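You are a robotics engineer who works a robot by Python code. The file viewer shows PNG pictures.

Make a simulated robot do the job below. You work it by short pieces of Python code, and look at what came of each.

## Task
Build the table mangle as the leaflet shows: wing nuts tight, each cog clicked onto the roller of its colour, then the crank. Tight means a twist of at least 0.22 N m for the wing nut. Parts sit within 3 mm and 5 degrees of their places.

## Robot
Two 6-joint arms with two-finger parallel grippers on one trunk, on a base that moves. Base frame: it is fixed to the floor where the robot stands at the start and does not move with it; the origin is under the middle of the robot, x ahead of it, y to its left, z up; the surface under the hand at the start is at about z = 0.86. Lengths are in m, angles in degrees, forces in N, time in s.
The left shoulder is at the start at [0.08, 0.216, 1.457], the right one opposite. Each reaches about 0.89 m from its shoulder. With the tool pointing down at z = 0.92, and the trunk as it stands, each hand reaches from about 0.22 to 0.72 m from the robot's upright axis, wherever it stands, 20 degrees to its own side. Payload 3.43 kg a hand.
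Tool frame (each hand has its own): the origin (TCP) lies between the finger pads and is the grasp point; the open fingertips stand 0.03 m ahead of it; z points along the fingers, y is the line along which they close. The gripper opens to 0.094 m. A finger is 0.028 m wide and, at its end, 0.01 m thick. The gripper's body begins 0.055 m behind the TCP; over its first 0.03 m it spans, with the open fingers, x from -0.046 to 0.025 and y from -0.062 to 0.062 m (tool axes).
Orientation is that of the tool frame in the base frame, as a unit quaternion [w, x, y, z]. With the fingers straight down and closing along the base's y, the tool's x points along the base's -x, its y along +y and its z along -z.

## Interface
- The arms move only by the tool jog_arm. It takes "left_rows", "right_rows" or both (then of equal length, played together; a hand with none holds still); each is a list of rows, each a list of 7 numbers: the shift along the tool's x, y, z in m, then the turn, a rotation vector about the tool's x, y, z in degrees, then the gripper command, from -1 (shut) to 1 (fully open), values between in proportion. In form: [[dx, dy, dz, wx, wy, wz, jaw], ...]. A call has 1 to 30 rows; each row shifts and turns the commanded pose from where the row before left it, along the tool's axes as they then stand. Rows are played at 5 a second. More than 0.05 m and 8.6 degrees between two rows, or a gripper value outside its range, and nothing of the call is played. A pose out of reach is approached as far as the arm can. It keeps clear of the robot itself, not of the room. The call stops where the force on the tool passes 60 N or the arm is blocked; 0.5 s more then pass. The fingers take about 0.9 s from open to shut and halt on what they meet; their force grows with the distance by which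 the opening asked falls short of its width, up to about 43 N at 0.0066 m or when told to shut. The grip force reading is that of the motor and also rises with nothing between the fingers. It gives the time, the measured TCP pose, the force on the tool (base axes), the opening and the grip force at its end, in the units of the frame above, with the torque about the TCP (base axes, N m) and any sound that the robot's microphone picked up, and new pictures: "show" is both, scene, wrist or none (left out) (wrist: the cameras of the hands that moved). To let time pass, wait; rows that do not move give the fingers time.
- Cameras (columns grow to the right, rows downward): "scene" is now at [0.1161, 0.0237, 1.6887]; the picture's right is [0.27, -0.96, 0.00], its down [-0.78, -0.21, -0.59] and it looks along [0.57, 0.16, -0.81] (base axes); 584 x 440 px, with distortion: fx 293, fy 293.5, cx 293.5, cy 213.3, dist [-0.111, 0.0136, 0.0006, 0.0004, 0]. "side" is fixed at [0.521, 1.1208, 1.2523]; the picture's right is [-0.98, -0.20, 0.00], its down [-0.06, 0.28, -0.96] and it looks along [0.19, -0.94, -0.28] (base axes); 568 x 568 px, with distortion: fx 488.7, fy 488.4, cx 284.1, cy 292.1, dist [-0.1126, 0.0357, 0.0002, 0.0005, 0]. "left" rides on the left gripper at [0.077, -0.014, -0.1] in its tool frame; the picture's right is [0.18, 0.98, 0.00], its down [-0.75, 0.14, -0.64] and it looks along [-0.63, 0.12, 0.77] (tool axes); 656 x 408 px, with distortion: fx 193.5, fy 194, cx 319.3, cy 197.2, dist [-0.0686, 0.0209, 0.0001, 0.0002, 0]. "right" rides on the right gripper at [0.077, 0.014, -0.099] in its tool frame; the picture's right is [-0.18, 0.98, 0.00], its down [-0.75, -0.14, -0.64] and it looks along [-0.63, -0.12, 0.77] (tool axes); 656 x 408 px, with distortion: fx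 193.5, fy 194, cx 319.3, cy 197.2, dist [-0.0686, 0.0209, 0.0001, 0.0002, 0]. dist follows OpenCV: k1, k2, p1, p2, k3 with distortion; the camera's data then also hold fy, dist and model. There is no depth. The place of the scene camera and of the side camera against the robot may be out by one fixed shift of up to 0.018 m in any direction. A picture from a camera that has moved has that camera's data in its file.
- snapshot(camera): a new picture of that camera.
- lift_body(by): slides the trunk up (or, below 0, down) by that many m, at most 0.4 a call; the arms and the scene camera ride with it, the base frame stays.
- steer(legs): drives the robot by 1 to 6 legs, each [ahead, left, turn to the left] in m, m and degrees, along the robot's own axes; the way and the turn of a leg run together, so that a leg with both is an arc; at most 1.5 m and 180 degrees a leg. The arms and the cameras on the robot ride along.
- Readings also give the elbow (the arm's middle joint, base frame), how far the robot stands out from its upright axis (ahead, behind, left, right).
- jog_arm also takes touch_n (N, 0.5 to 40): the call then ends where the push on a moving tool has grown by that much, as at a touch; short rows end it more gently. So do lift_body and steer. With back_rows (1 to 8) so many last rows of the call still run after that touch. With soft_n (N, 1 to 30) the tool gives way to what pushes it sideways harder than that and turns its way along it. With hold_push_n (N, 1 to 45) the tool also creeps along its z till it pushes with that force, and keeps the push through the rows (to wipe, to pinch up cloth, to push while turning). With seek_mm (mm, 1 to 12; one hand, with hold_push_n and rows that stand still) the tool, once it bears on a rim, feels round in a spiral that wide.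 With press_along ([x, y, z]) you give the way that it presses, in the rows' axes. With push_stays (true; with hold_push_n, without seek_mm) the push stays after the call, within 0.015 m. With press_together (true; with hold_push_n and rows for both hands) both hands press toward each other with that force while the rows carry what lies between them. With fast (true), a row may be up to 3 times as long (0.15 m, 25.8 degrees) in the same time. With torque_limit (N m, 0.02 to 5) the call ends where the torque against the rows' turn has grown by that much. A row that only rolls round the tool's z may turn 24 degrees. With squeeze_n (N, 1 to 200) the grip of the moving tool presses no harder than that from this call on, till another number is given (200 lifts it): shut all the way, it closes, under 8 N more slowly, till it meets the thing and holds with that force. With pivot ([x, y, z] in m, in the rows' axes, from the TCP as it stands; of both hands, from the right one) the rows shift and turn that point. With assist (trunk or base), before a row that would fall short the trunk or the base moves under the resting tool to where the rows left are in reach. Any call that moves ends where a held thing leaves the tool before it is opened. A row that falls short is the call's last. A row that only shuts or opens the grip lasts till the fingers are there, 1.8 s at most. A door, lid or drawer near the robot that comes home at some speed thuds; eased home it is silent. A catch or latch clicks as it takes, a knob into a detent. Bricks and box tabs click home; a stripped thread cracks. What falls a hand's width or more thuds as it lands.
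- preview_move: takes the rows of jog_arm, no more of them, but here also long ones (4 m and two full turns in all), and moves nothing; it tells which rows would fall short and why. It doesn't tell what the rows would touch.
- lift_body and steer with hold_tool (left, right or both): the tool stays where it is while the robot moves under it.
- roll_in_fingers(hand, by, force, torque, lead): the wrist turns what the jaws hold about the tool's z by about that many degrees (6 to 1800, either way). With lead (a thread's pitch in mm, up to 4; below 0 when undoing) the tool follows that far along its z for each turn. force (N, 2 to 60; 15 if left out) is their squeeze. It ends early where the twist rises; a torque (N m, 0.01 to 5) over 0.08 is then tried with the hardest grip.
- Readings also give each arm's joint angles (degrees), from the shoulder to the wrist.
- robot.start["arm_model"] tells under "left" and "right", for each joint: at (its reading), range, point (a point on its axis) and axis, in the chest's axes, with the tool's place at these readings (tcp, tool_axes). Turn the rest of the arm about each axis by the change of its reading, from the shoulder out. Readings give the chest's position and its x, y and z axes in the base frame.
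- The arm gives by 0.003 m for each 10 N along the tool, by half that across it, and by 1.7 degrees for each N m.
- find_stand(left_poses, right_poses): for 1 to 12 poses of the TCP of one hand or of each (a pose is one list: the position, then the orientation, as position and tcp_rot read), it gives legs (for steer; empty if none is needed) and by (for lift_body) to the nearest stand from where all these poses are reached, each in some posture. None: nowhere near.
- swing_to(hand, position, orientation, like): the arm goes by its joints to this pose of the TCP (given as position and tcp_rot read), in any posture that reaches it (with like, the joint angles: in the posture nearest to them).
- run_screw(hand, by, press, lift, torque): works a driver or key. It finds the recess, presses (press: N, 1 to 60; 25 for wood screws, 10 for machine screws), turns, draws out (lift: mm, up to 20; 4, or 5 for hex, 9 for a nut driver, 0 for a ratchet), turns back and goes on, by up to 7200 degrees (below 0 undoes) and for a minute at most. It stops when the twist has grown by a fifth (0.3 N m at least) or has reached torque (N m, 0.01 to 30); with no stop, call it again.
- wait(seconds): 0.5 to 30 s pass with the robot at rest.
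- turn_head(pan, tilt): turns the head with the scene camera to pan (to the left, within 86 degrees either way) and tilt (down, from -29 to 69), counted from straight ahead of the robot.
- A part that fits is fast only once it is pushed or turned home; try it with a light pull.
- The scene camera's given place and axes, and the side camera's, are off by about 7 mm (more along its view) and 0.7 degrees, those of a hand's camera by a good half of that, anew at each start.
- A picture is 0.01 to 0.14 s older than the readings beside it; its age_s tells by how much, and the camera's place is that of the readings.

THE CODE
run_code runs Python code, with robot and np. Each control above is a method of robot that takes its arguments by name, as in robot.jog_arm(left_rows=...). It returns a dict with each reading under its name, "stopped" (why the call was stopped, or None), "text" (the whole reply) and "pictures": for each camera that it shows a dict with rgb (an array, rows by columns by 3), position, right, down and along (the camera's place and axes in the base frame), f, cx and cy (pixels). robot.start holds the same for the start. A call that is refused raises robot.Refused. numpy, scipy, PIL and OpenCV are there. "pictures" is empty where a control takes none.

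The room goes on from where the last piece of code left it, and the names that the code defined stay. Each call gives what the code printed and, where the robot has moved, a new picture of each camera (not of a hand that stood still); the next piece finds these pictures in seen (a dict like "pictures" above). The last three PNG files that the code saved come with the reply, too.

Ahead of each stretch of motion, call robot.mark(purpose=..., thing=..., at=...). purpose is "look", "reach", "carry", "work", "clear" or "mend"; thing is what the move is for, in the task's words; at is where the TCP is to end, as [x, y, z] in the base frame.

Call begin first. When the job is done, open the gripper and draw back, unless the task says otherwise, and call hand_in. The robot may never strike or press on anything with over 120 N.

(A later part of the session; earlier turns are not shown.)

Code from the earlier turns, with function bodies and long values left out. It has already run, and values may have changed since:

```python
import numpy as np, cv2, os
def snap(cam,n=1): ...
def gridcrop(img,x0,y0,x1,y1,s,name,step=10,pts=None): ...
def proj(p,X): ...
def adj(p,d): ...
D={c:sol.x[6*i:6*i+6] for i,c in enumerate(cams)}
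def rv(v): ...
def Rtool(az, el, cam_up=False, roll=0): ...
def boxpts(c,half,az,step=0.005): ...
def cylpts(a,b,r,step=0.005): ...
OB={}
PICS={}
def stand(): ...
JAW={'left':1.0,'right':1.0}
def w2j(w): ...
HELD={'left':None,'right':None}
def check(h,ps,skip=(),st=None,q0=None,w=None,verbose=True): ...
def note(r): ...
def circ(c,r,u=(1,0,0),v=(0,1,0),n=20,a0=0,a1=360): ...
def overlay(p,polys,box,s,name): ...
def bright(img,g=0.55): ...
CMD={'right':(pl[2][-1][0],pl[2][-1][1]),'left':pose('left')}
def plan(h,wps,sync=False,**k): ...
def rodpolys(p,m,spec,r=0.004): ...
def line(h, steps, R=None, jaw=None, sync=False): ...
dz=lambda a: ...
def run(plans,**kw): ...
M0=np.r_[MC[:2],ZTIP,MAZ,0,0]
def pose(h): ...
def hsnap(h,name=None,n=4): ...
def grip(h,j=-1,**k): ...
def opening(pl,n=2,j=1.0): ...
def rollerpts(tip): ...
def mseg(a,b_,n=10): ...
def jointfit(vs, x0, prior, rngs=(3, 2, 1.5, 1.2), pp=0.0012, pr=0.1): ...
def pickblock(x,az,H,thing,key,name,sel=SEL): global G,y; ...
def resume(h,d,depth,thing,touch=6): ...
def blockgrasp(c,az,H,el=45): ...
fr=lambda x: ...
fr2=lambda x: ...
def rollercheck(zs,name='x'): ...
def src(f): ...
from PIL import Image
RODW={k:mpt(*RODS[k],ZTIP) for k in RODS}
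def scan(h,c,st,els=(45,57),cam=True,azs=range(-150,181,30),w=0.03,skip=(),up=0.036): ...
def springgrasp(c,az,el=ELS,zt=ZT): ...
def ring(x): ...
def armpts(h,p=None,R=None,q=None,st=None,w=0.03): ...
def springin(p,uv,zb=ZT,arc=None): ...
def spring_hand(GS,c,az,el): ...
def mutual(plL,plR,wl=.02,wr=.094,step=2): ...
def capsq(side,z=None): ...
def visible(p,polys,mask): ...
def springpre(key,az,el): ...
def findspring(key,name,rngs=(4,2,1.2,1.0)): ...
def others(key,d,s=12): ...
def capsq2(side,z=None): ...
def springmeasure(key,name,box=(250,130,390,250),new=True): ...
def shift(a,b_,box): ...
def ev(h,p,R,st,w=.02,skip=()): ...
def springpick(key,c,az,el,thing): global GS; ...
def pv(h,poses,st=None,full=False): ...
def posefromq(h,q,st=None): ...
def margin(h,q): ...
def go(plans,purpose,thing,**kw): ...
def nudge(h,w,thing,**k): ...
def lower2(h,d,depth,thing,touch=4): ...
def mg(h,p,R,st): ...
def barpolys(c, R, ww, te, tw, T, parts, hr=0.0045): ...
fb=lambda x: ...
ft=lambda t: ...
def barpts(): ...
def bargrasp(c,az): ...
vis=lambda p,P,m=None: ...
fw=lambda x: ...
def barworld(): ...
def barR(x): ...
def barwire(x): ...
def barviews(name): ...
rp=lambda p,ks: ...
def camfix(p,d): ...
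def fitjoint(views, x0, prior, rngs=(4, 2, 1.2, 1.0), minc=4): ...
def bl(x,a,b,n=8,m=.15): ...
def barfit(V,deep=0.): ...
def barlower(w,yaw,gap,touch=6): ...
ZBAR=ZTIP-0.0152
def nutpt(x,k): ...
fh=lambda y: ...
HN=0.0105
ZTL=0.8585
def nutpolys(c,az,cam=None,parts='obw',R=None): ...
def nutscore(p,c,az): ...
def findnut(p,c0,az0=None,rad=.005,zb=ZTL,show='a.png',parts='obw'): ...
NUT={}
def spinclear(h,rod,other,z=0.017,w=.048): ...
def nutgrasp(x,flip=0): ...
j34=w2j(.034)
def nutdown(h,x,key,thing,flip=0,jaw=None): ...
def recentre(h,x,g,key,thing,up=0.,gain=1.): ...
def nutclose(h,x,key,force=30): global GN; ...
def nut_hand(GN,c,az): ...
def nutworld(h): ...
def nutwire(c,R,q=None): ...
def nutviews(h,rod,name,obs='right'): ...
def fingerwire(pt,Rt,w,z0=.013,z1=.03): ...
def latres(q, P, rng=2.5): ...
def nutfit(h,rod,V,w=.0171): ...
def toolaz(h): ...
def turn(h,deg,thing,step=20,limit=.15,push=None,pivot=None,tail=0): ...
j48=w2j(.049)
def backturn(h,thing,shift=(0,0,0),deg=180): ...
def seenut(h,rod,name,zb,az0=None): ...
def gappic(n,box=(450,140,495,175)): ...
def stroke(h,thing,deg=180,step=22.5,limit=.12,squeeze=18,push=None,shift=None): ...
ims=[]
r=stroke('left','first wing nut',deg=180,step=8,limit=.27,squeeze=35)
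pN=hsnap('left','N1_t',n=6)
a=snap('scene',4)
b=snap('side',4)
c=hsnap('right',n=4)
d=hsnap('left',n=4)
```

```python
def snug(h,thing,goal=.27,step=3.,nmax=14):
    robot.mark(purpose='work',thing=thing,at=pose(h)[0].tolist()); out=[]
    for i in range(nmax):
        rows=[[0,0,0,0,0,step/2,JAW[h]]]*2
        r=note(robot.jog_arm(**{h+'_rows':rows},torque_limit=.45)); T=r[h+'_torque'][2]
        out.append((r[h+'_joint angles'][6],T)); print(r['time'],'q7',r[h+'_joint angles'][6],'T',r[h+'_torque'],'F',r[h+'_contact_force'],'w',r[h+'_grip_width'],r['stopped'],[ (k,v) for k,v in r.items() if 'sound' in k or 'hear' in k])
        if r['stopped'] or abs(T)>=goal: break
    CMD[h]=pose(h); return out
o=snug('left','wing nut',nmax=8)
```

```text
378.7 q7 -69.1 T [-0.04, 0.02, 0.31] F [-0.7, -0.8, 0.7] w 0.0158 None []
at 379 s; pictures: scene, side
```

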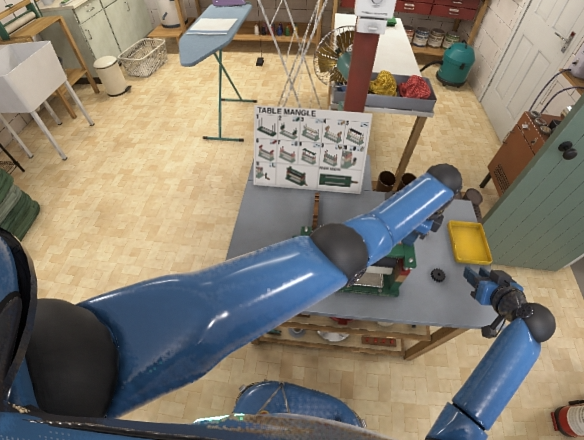

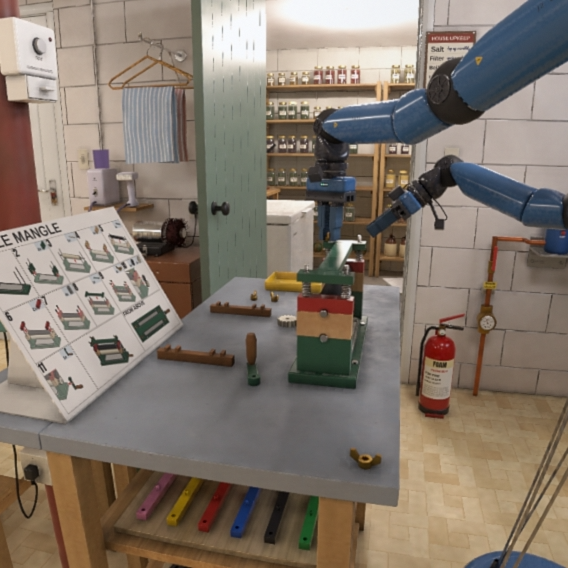

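```python
print(NUT); print(ZTL, HN)
HELD['left']=None
OB['nutFR']=np.r_[cylpts(np.r_[RODW['FR'][:2],1.051],np.r_[RODW['FR'][:2],1.0715],.020,.004)]
st=stand(); print(st, toolaz('left'))
xL=np.r_[NUT['L1'][:2],0.860,NUT['L1'][-1]]
for flip in (0,180):
    pg,Rg=nutgrasp(xL,flip); print(flip,ev('left',pg+dz(.047),Rg,st,skip=('L1',)),ev('left',pg+dz(.002),Rg,st,skip=('L1',)))
for az in (108,100,90): print(az,ev('left',RODW['NR']+dz(.04),Rtool(az,90),st))
```

```text
{'L2': array([  0.7169,   0.5883,   0.8585, 148.2226]), 'L1': array([  0.5238,   0.6006,   0.8585, 166.4707]), 'R1': array([  0.7829,  -0.0502,   0.8585, 130.0921]), 'R2': array([ 0.8378, -0.0513,  0.8585, 90.1279])}
0.8585 0.0105
(0.0776, 0.3586, -9.9, 1.5046) -116.00608102533529
0 q4 101 q6 -97 q7 -21 m18 (47, 'f+', 'table') q4 92 q6 -89 q7 -21 m26 (2, 'f+', 'table')
180 q4 101 q6 -97 q7 159 m13 (47, 'f+', 'table') q4 92 q6 -89 q7 159 m13 (2, 'f+', 'table')
108 q4 61 q6 -104 q7 159 m11 (12, 'f+', 'rodNR')
100 q4 61 q6 -104 q7 151 m11 (12, 'f+', 'rodNR')
90 q4 61 q6 -104 q7 141 m11 (12, 'f+', 'rodNR')
at 379 s; pictures: none, as the robot has not moved
```

```python
ZTL=0.860
pg,Rg=nutgrasp(xL,0); pre=pg+dz(.045)
p0,R0=pose('left'); a0=toolaz('left')
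def mk():
    wps=[(p0+dz(.040),R0,j48,0.10),((0.645,0.22,1.128),Rtool(a0+30,90),j48,0.2),((0.645,0.44,1.115),Rtool(a0+65,90),j34,0.2),((0.60,0.535,1.04),Rtool(a0+88,90),j34,0.2),(pre,Rg,j34,0.16)]
    JAW['left']=j48; pl=plan('left',wps,sync=True,om=40); JAW['left']=-1.
    return opening(pl,1,j48)
pl=mk(); check('left',pl[2],skip=('nutFR','rodFR')); check('left',pl[2][:8],skip=()); print(pv('left',[(a,b) for a,b,c in pl[2]]))
```

```text
left rows 23 ikerr 0.0000 margin -6 maxdq 8 q [17, -4, 0, 101, 0, -97, -21] [(4, 'f-', 'TOP', 0), (21, 'f-', 'rodFL', 12), (22, 'f-', 'rodNR', 0), (26, 'f-', 'spFR', 0), (28, 'f-', 'spNR', 0)]
left rows 8 ikerr 0.0000 margin 3 maxdq 8 q [-28, 39, 0, 73, 0, -112, -51] [(4, 'f-', 'TOP', 0), (4, 'f-', 'nutFR', 0), (20, 'f-', 'rodFR', 0), (22, 'f-', 'rodNR', 2), (90, 'f-', 'BROLL', 7)]
left hand would fall short: row 10, 11, 12, 13 (row 10: joint 5 at its end (1 is at the shoulder); short by 0.02 m and 3.0 degrees; another posture of the arm reaches the
at 379 s; pictures: scene, side
```

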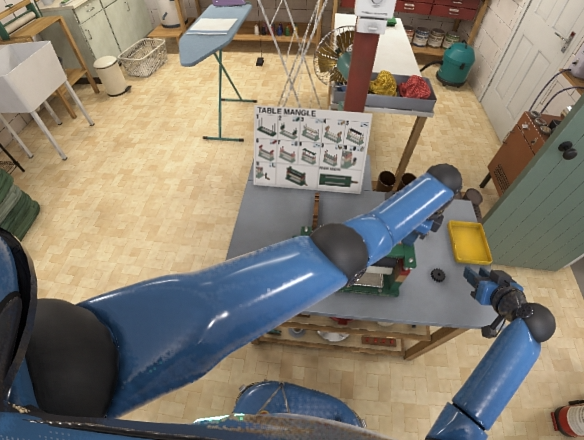

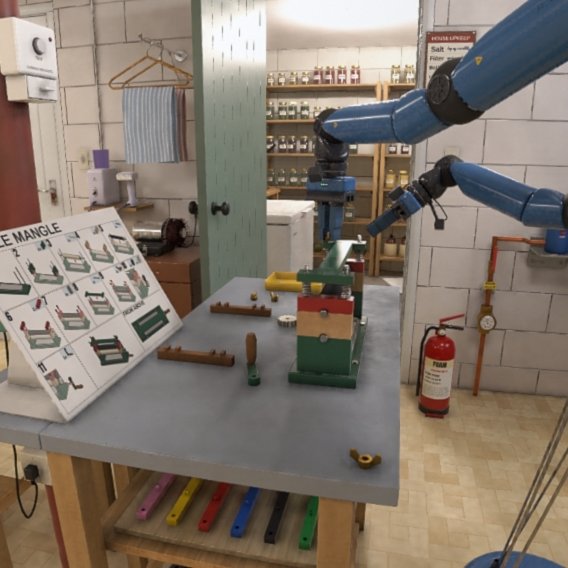

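```python
def lean(R,deg,az=0): return rv(-deg*np.array([-np.sin(np.radians(az)),np.cos(np.radians(az)),0]))@R
def mk():
    wps=[(p0+dz(.040),R0,j48,0.10),((0.66,0.22,1.128),lean(Rtool(a0+30,90),8,-20),j48,0.2),((0.675,0.42,1.108),lean(Rtool(a0+62,90),12,-10),j34,0.2),((0.615,0.535,1.03),lean(Rtool(a0+86,90),8,0),j34,0.2),(pre,Rg,j34,0.16)]
    JAW['left']=j48; pl=plan('left',wps,sync=True,om=40); JAW['left']=-1.
    return opening(pl,1,j48)
pl=mk(); check('left',pl[2],skip=('nutFR','rodFR')); print(np.array([a for a,b,c in pl[2][:7]])); t=pv('left',[(a,b) for a,b,c in pl[2]]); print(t)
```

```text
left rows 24 ikerr 0.0000 margin 6 maxdq 9 q [17, -4, 0, 101, 0, -97, -21] [(4, 'f-', 'TOP', 0), (14, 'f-', 'rodFL', 12), (22, 'f-', 'rodNR', 0), (26, 'f-', 'spFR', 0), (28, 'f-', 'spNR', 0)]
[[0.6292 0.0931 1.0834]
 [0.6292 0.0931 1.0869]
 [0.6292 0.0931 1.0965]
 [0.6304 0.098  1.1095]
 [0.6341 0.1129 1.1201]
 [0.6401 0.1379 1.125 ]
 [0.6477 0.1693 1.1262]]
ok
at 379 s; pictures: scene, side
```

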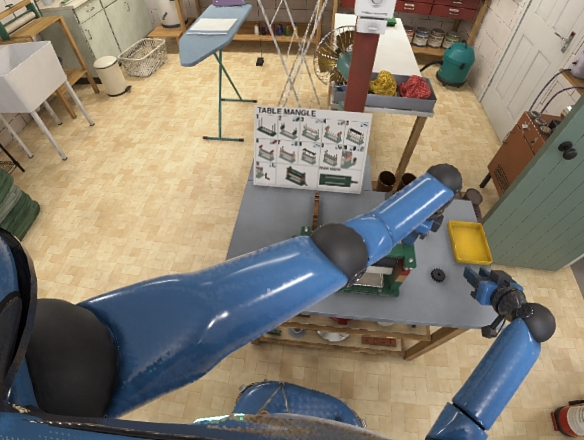

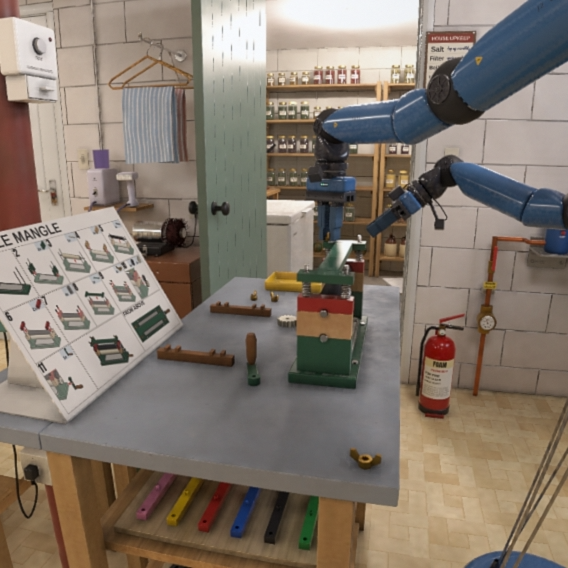

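```python
robot.mark(purpose='clear',thing='wing nut',at=pose('left')[0].tolist()); r=grip('left',j48)
p0,R0=pose('left'); a0=toolaz('left'); print(p0,a0)
wps=[(p0+dz(.042),R0,j48,0.10),((0.665,0.22,1.130),lean(Rtool(a0+30,90),8,-20),j48,0.2),((0.685,0.42,1.115),lean(Rtool(a0+62,90),13,-10),j34,0.2),((0.615,0.54,1.03),lean(Rtool(a0+86,90),8,0),j34,0.2),(pre,Rg,j34,0.16)]
pl=plan('left',wps,sync=True,om=40); check('left',pl[2],skip=('nutFR','rodFR'))
r=go({'left':pl},'reach','wing nut')
if r is not None:
    p=hsnap('left','L1_pre',n=6); x=findnut(p,xL,az0=xL[3],rad=.003,zb=ZTL); print(x)
```

```text
left p [0.6308, 0.0934, 1.0842] F [-0.5, 0.2, -0.4] T [0.02, 0.02, 0.02] w 0.0487 gf 0.0 q [-37.0, 55.9, 0.0, 33.1, -0.1, -89.1, -69.6]
t 379.7 stopped None chest [0.0776, 0.3591, 1.5046] {'left_mean force': [-0.29, -0.75, -0.72], 'right_mean force': [-0.22, 0.01, -0.16]}
[0.6298 0.0938 1.0845] -116.46645342247118
left rows 23 ikerr 0.0000 margin 7 maxdq 9 q [17, -4, 0, 101, 0, -97, -21] [(9, 'f-', 'TOP', 0), (23, 'f-', 'rodNR', 0), (24, 'f-', 'rodFL', 11), (28, 'f-', 'L1', 22), (30, 'f-', 'spFR', 0)]
left p [0.5251, 0.6, 0.9359] F [-1.0, 0.2, 0.0] T [0.04, 0.03, 0.0] w 0.0346 gf 0.1 q [17.1, -3.7, 0.0, 100.5, 0.1, -96.6, -21.0]
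t 384.7 stopped None chest [0.0774, 0.3596, 1.5044] {}
   left cam [0.5252 0.6004 0.9366] err mm [ 1.4 -0.2 -0.9] rot [-0.03 -0.19 -0.32]
fit [  0.5218   0.5994   0.86   166.9171] n 72 med res px 0.22 sd [0.0001 0.0001 0.0001 0.2728]
[  0.5218   0.5994   0.86   166.9171]
at 385 s; pictures: scene, left, side, a.png
```

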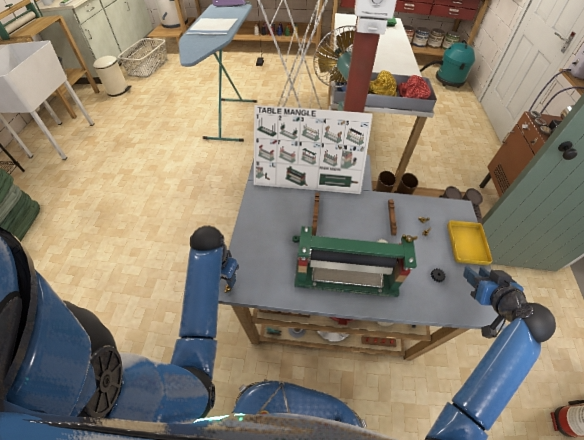

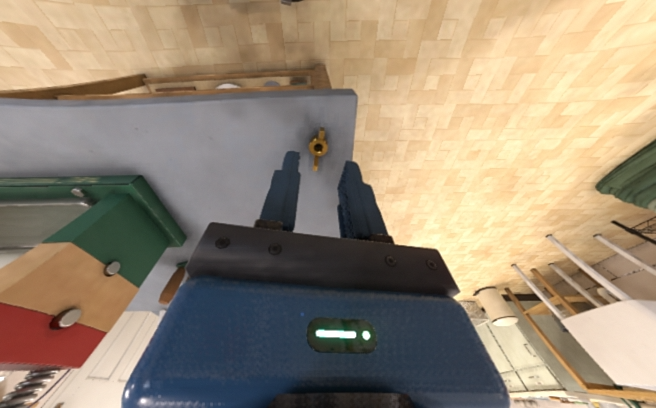

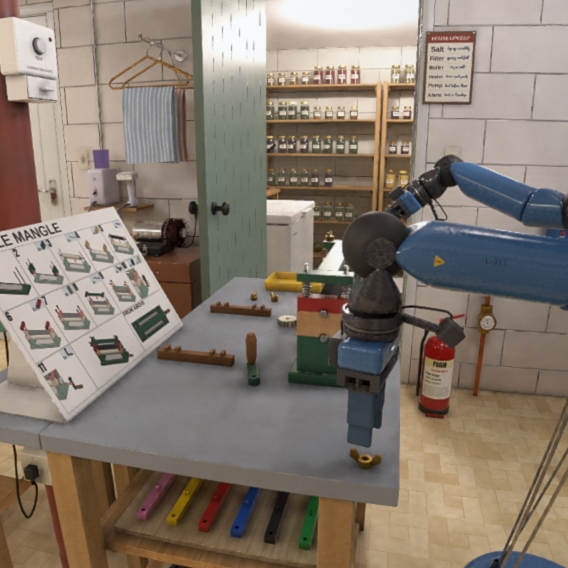

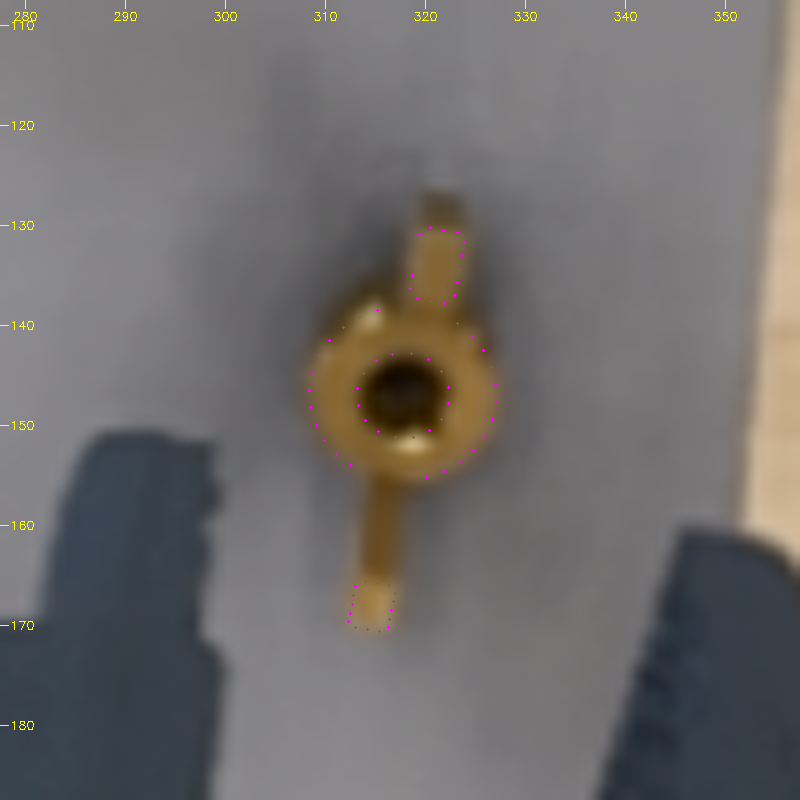

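```python
x,g=nutdown('left',x,'L1','wing nut')
s=adj(snap('side',6),D['side']); gridcrop(bright(s['rgb'],.8),335,420,395,480,12,'b.png',step=10)
```

```text
left rows 6 ikerr 0.0000 margin 19 maxdq 2 q [17, -4, 0, 92, 0, -89, -20] [(1, 'f+', 'table', 5), (147, 'rail', 'TOP', 0), (148, 'rail', 'W_L', 3), (149, 'rail', 'R_L', 1)]
left p [0.523, 0.6001, 0.8935] F [0.2, -0.3, -0.1] T [0.01, -0.01, 0.0] w 0.0346 gf 0.0 q [17.1, -3.4, 0.0, 92.4, 0.0, -89.4, -20.0]
t 386.1 stopped None chest [0.0776, 0.3596, 1.5044] {}
   left cam [0.5223 0.6    0.8933] err mm [0.4 0.6 0.8] rot [-0.08  0.35  0.22]
fit [  0.5222   0.5994   0.8585 165.6467] n 69 med res px 0.30 sd [0.0001 0.     0.0001 0.259 ]
nut base in tool mm [-0.23 -0.5  34.77] wing angle -1.5
at 386 s; pictures: scene, left, side, a.png, b.png
```

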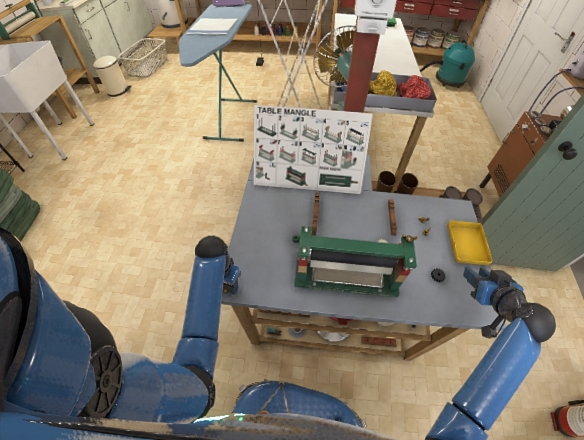

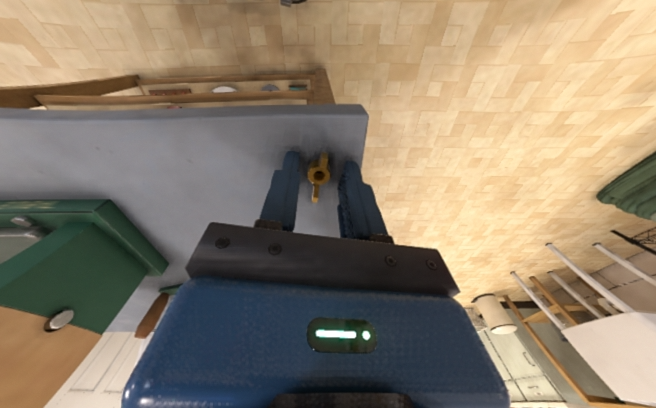

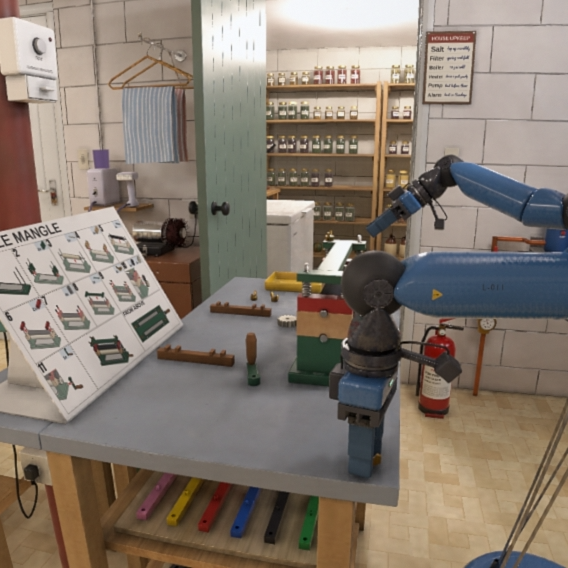

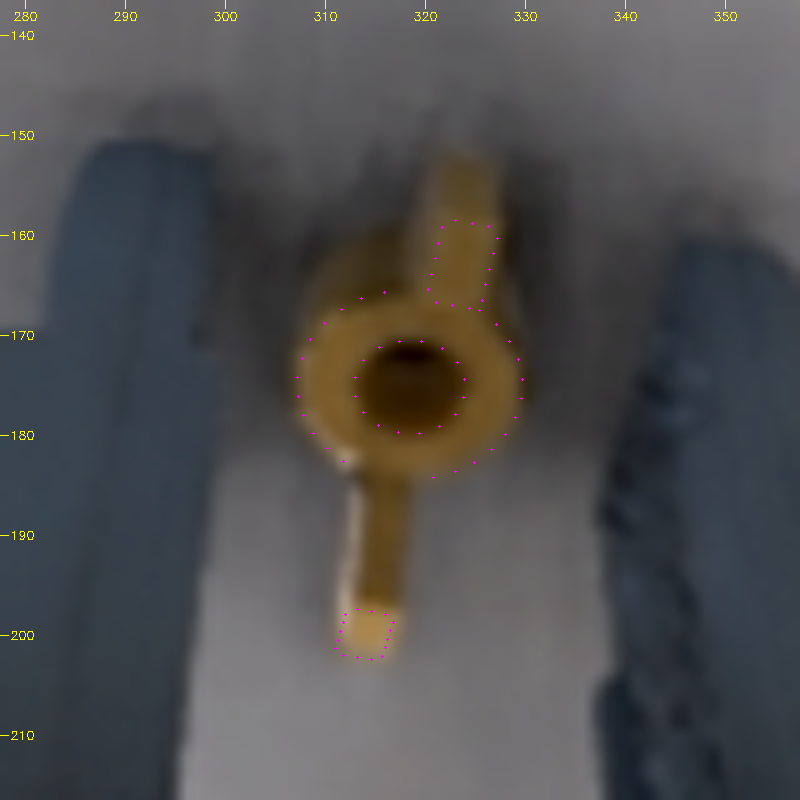

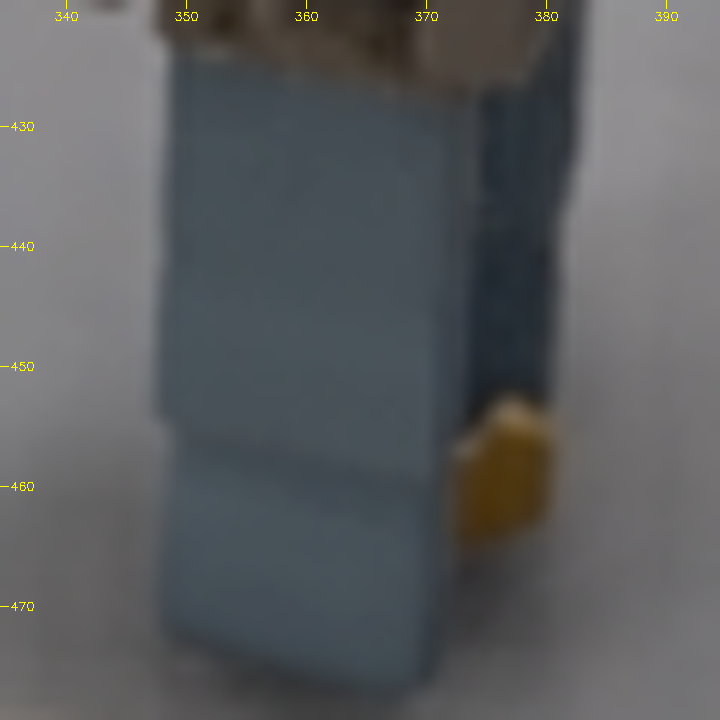

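```python
findnut.__defaults__=(None,.005,0.860,'a.png','obw')
p=adj(PICS['L1_in'],D['left']); x=findnut(p,x,az0=x[3],rad=.002); pt,Rt=pose('left'); print((Rt.T@(x[:3]-pt)*1000).round(2))
robot.mark(purpose='reach',thing='wing nut',at=pt.tolist()); nutclose('left',x,'L1')
```

```text
fit [  0.5211   0.5994   0.86   165.7947] n 68 med res px 0.30 sd [0.0001 0.     0.0001 0.2559]
[ 0.83 -0.71 33.29]
left p [0.5233, 0.599, 0.893] F [-0.2, 0.3, 0.6] T [0.02, 0.01, 0.02] w 0.017 gf 24.0 q [17.0, -3.3, 0.0, 92.3, 0.0, -89.4, -20.0]
t 388.1 stopped None chest [0.0774, 0.3596, 1.5044] {'left_mean force': [0.0, -0.11, -0.02], 'right_mean force': [-0.09, 0.08, 0.06]}
fit [  0.5223   0.5999   0.8599 166.669 ] n 47 med res px 0.34 sd [0.0001 0.0001 0.0001 0.2512]
held: nut base in tool mm [ 0.13  0.16 33.58]
at 388 s; pictures: scene, left, side, a.png
```

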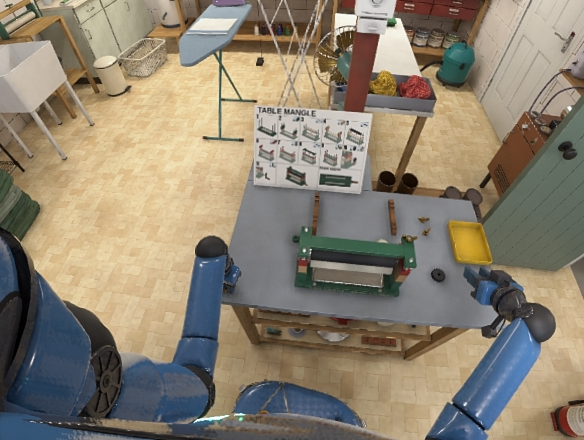

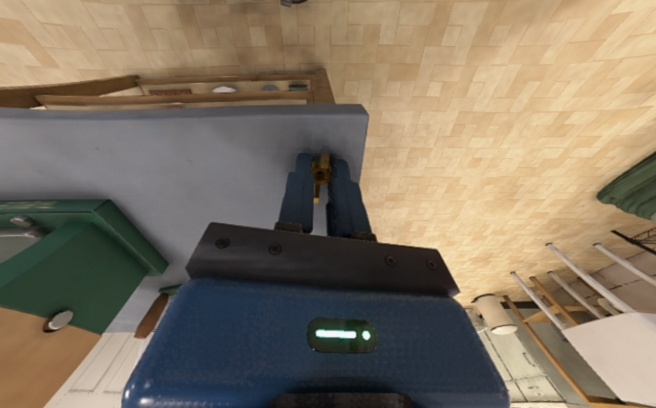

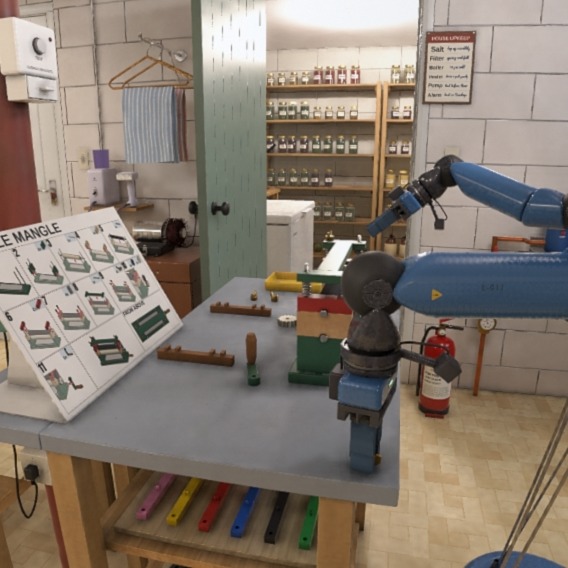

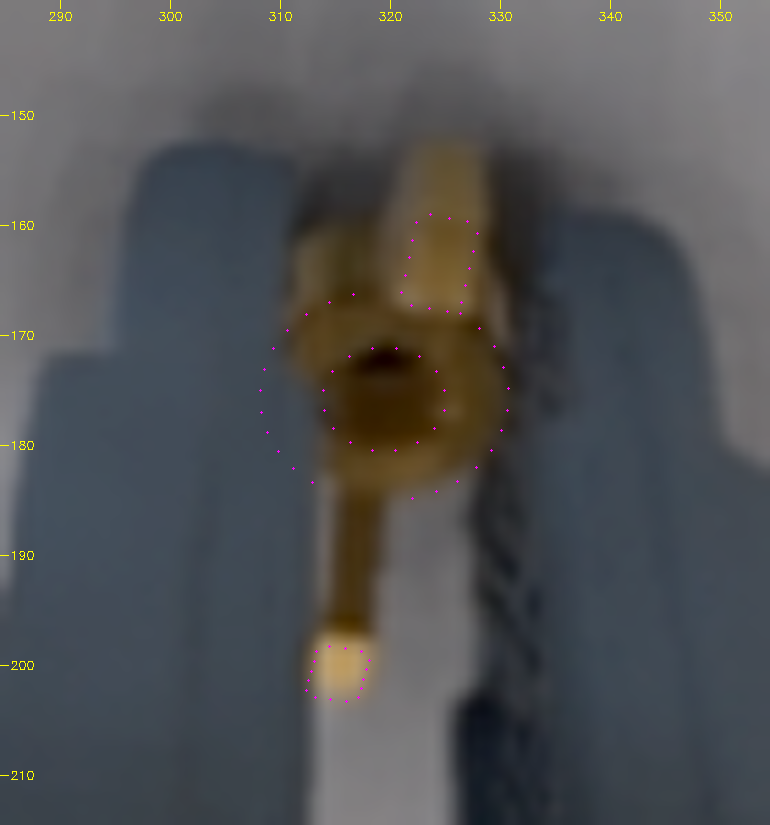

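```python
OB['nutFR']=np.r_[cylpts(np.r_[RODW['FR'][:2],1.051],np.r_[RODW['FR'][:2],1.0615],.009,.003),boxpts(np.r_[RODW['FR'][:2],1.064],[.004,.02,.0075],0,.003)]
pe,Re=nut_hand(GN,RODW['NR']+dz(.006),106); p0,R0=pose('left'); a0=toolaz('left')
wps=[(p0+dz(.04),R0,None,0.12),((0.61,0.55,1.04),lean(Rtool(a0+30,90),8,0),None,0.2),((0.68,0.42,1.12),lean(Rtool(a0+58,90),13,-10),None,0.2),((0.62,0.20,1.135),lean(Rtool(a0+98,90),10,-25),None,0.2),(pe+dz(.018),Re,None,0.14),(pe,Re,None,0.05)]
pl=plan('left',wps,sync=True,om=40); check('left',pl[2],skip=('L1',)); check('left',pl[2][3:],skip=('L1','table','rodNR'))
r=go({'left':pl},'carry','wing nut')
if r is not None:
    V=nutviews('left','NR','L1_hover'); d=nutfit('left','NR',V)
```

```text
nut tilt in hand [ 0.21 -0.3 ]
left rows 25 ikerr 0.0000 margin 4 maxdq 11 q [-41, 44, 0, 60, 0, -104, 157] [(7, 'f+', 'table', 0), (8, 'held', 'rodNR', 24), (21, 'held', 'TOP', 24), (34, 'f+', 'rodFL', 12), (37, 'f-', 'nutFR', 19)]
left rows 22 ikerr 0.0000 margin 4 maxdq 11 q [-41, 44, 0, 60, 0, -104, 157] [(21, 'held', 'TOP', 21), (34, 'f+', 'rodFL', 9), (37, 'f-', 'nutFR', 16), (37, 'held', 'spNR', 21), (47, 'f-', 'rodFR', 17)]
left p [0.5605, 0.0937, 1.1019] F [0.1, 0.3, 0.2] T [0.03, 0.01, -0.03] w 0.017 gf 23.8 q [-41.8, 43.1, 0.0, 61.3, -0.4, -104.2, 157.4]
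t 393.4 stopped None chest [0.0775, 0.3594, 1.5044] {}
   left cam [0.5612 0.0942 1.103 ] err mm [-4.1 -1.2 -1.1] rot [ 0.15 -0.39 -0.25]
nut base - tip by pose mm [-3.89 -1.07  4.88]
side rod [ 0.71 -0.01] edges f f [-1.17 -1.25] px/mm [-0.47 -0.02]
obs rod [-2.54 -2.65] edges f f [0.28 2.51] px/mm [-1.26  1.36]
nut base - tip mm [-1.98  1.7   4.88]  by pose [-3.89 -1.07  4.88]
at 393 s; pictures: scene, left, side, b.png, a.png
```

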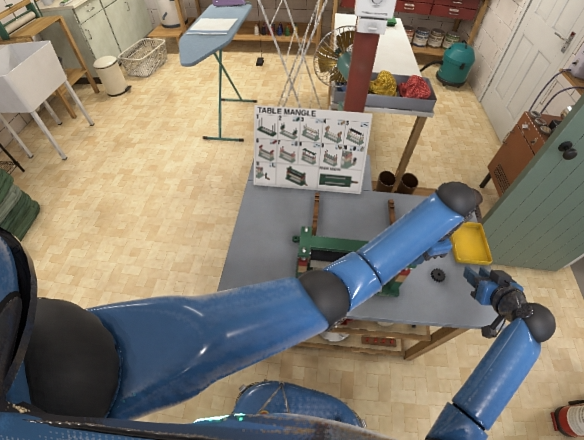

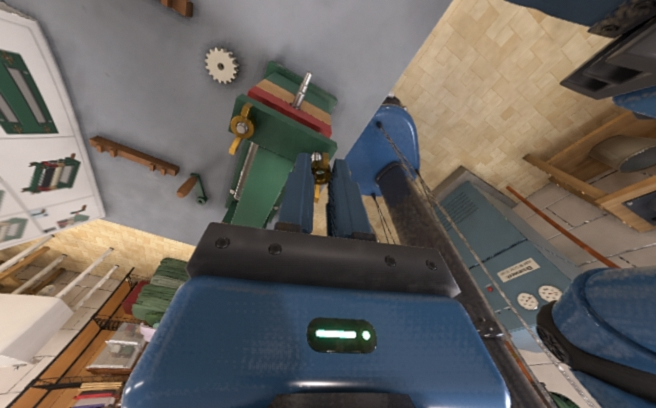

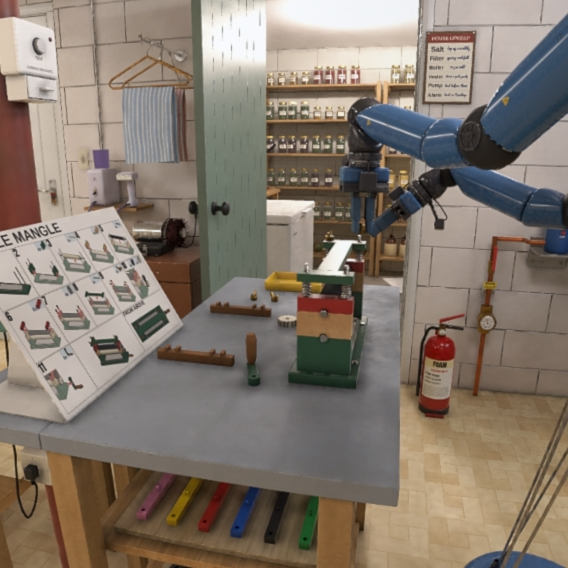

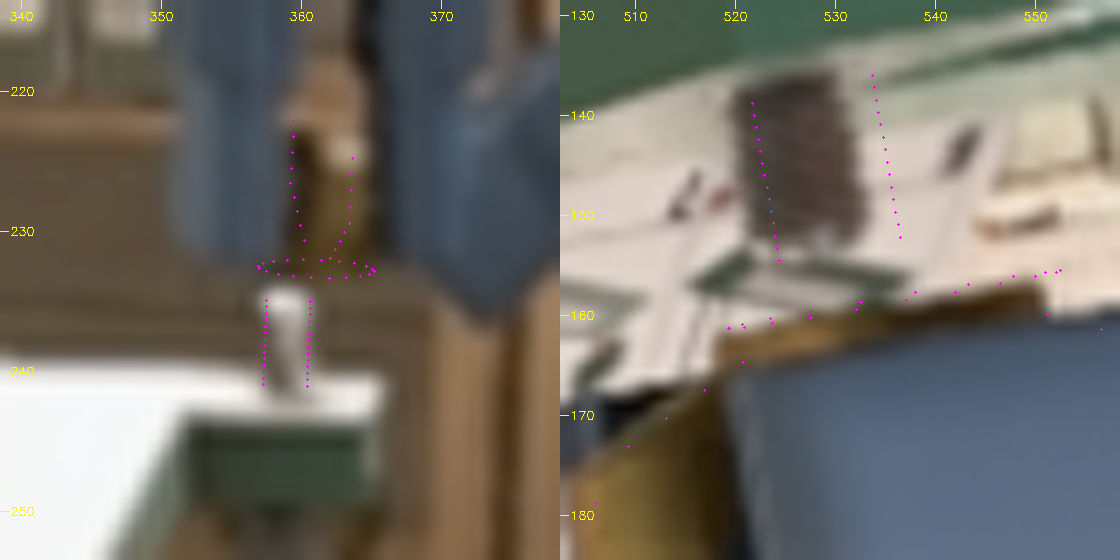

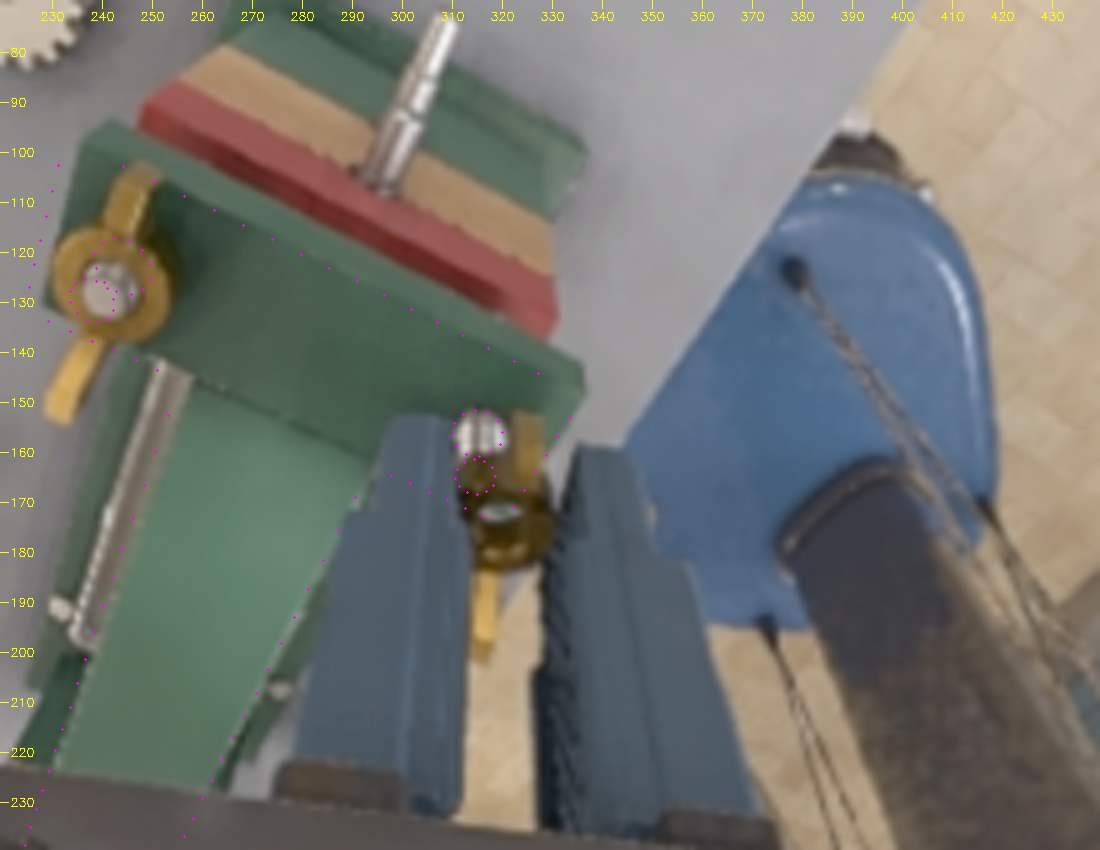

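```python
r=nudge('left',[.0040,-.0007,-.0015],'wing nut')
def nutviews2(h,rod,name,obs):
    V=dict(hand=hsnap(h,name,n=8),obs=hsnap(obs,n=8),side=adj(snap('side',10),D['side'])); PICS[name+'_V']=V
    c,R=nutworld(h); print('nut base - tip by pose mm',((c-RODW[rod])*1000).round(2)); ims=[]
    for k,hw in (('side',20),('obs',28)):
        q=dict(V[k]); q['rgb']=bright(q['rgb'],.8); u=np.round(proj(q,[RODW[rod]+dz(.003)])[0]).astype(int)
        if not(hw<u[0]<q['rgb'].shape[1]-hw and hw<u[1]<q['rgb'].shape[0]-hw): continue
        overlay(q,nutwire(c,R)+rodpolys(q,M0,{rod:(-.013,0)},r=.0033),(u[0]-hw,u[1]-hw,u[0]+hw,u[1]+hw),840//(2*hw),'b.png'); ims.append(np.array(Image.open('b.png')))
        J=proj(q,[RODW[rod],RODW[rod]+[.001,0,0],RODW[rod]+[0,.001,0],RODW[rod]+dz(.001)]); print(k,'px per mm x,y,z',(J[1:]-J[0]).round(2).tolist())
    Image.fromarray(np.hstack(ims)).save('b.png')
    q=dict(V['hand']); q['rgb']=bright(q['rgb'],.7)
    # where the rod would show if it stood right under the nut
    b=np.r_[c[:2],1.051]; overlay(q,[circ(b,.0037,n=20)]+nutpolys(c,0,R=R,parts='bw'),(295,135,345,205),14,'a.png')
    return V
V=nutviews2('left','NR','L1_hover2','right')
```

```text
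left p [0.5667, 0.0925, 1.1022] F [0.6, -1.0, -0.6] T [0.01, 0.04, 0.0] w 0.017 gf 23.7 q [-41.5, 43.8, 0.0, 59.6, -0.4, -103.2, 157.1]
t 394.5 stopped None chest [0.0775, 0.3594, 1.5044] {}
   left cam [0.5666 0.0936 1.1015] err mm [-2.7 -1.1 -1. ] rot [ 0.14 -0.42 -0.27]
nut base - tip by pose mm [ 1.53 -1.67  3.47]
side px per mm x,y,z [[-0.47, -0.02], [-0.02, 0.08], [0.02, -0.47]]
obs px per mm x,y,z [[-1.24, 0.28], [1.34, -0.22], [0.21, 1.23]]
at 395 s; pictures: scene, left, side, b.png, a.png
```

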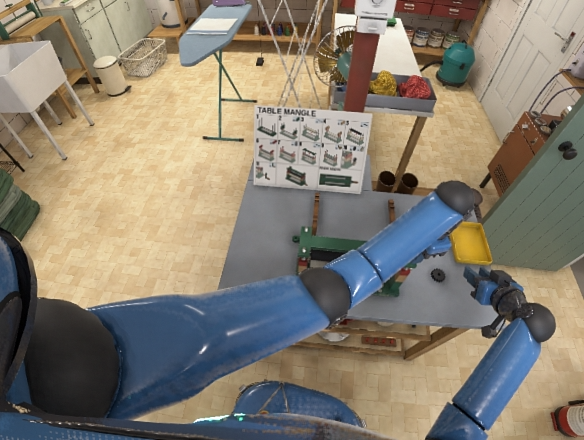

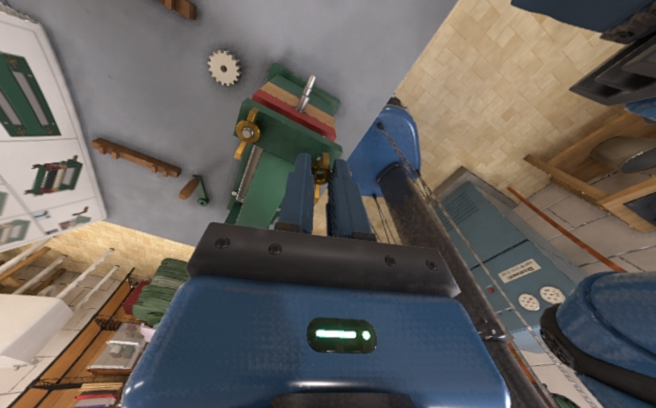

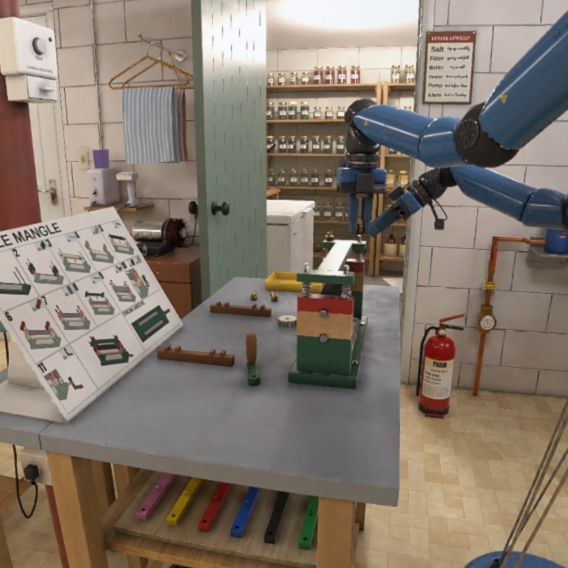

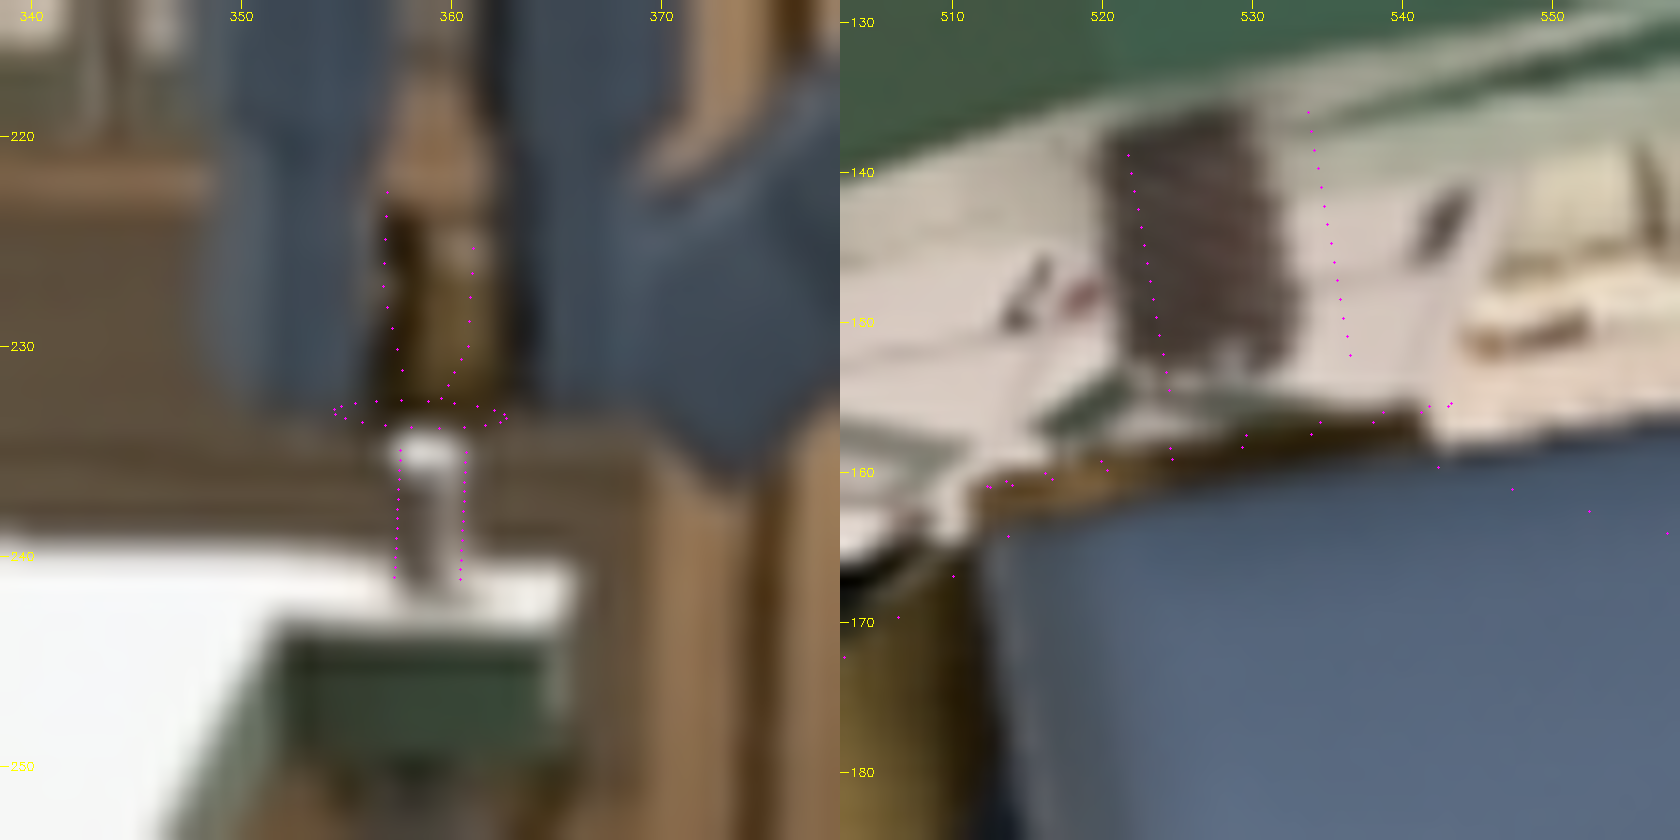

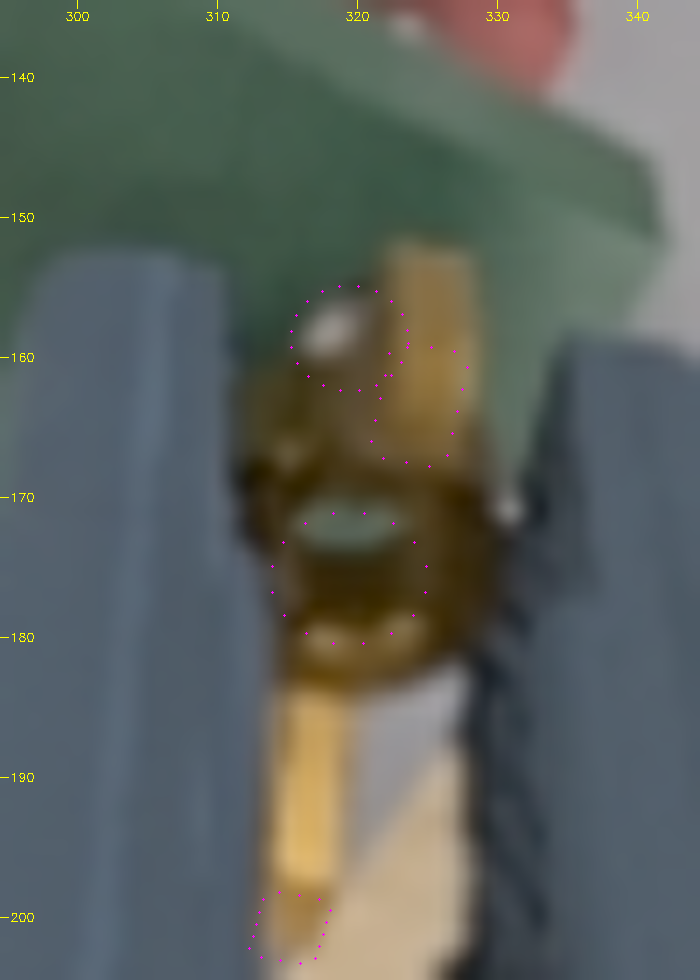

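```python
def nutlower(h,d,rod,depth=.0105):
    w=np.array([-d[0],-d[1],0]); n=int(np.ceil((d[2]+depth+.003)/.002))
    pl=line(h,[w*.7+dz(-.0005),w*.3+dz(-.001)]+[dz(-.002)]*n); z0=pose(h)[0][2]
    robot.mark(purpose='carry',thing='wing nut',at=(pose(h)[0]+w-dz(d[2]+depth)).tolist()); r=run({h:pl},touch_n=3)
    print('nut base below tip mm',round((z0-pose(h)[0][2]-d[2])*1000,1)); return r
r=nutlower('left',np.array([.0010,-.0008,.004]),'NR')
im=gappic(0,box=(500,125,560,175))
```

```text
left p [0.566, 0.0944, 1.0989] F [0.8, -1.5, 1.0] T [-0.03, 0.02, 0.0] w 0.017 gf 23.6 q [-41.5, 43.2, 0.0, 60.2, -0.3, -103.2, 157.0]
t 396.2 stopped stopped in row 6 (left hand): the force on the tool changed by as much as was asked; the commanded pose now lies on the row's line, as far along as the tool got chest [0.0774, 0.3595, 1.5044] {}
   left cam [0.565  0.0954 1.0989] err mm [-3.3 -0.   0. ] rot [ 0.05 -0.38 -0.32]
nut base below tip mm -1.4
at 396 s; pictures: scene, side, b.png
```

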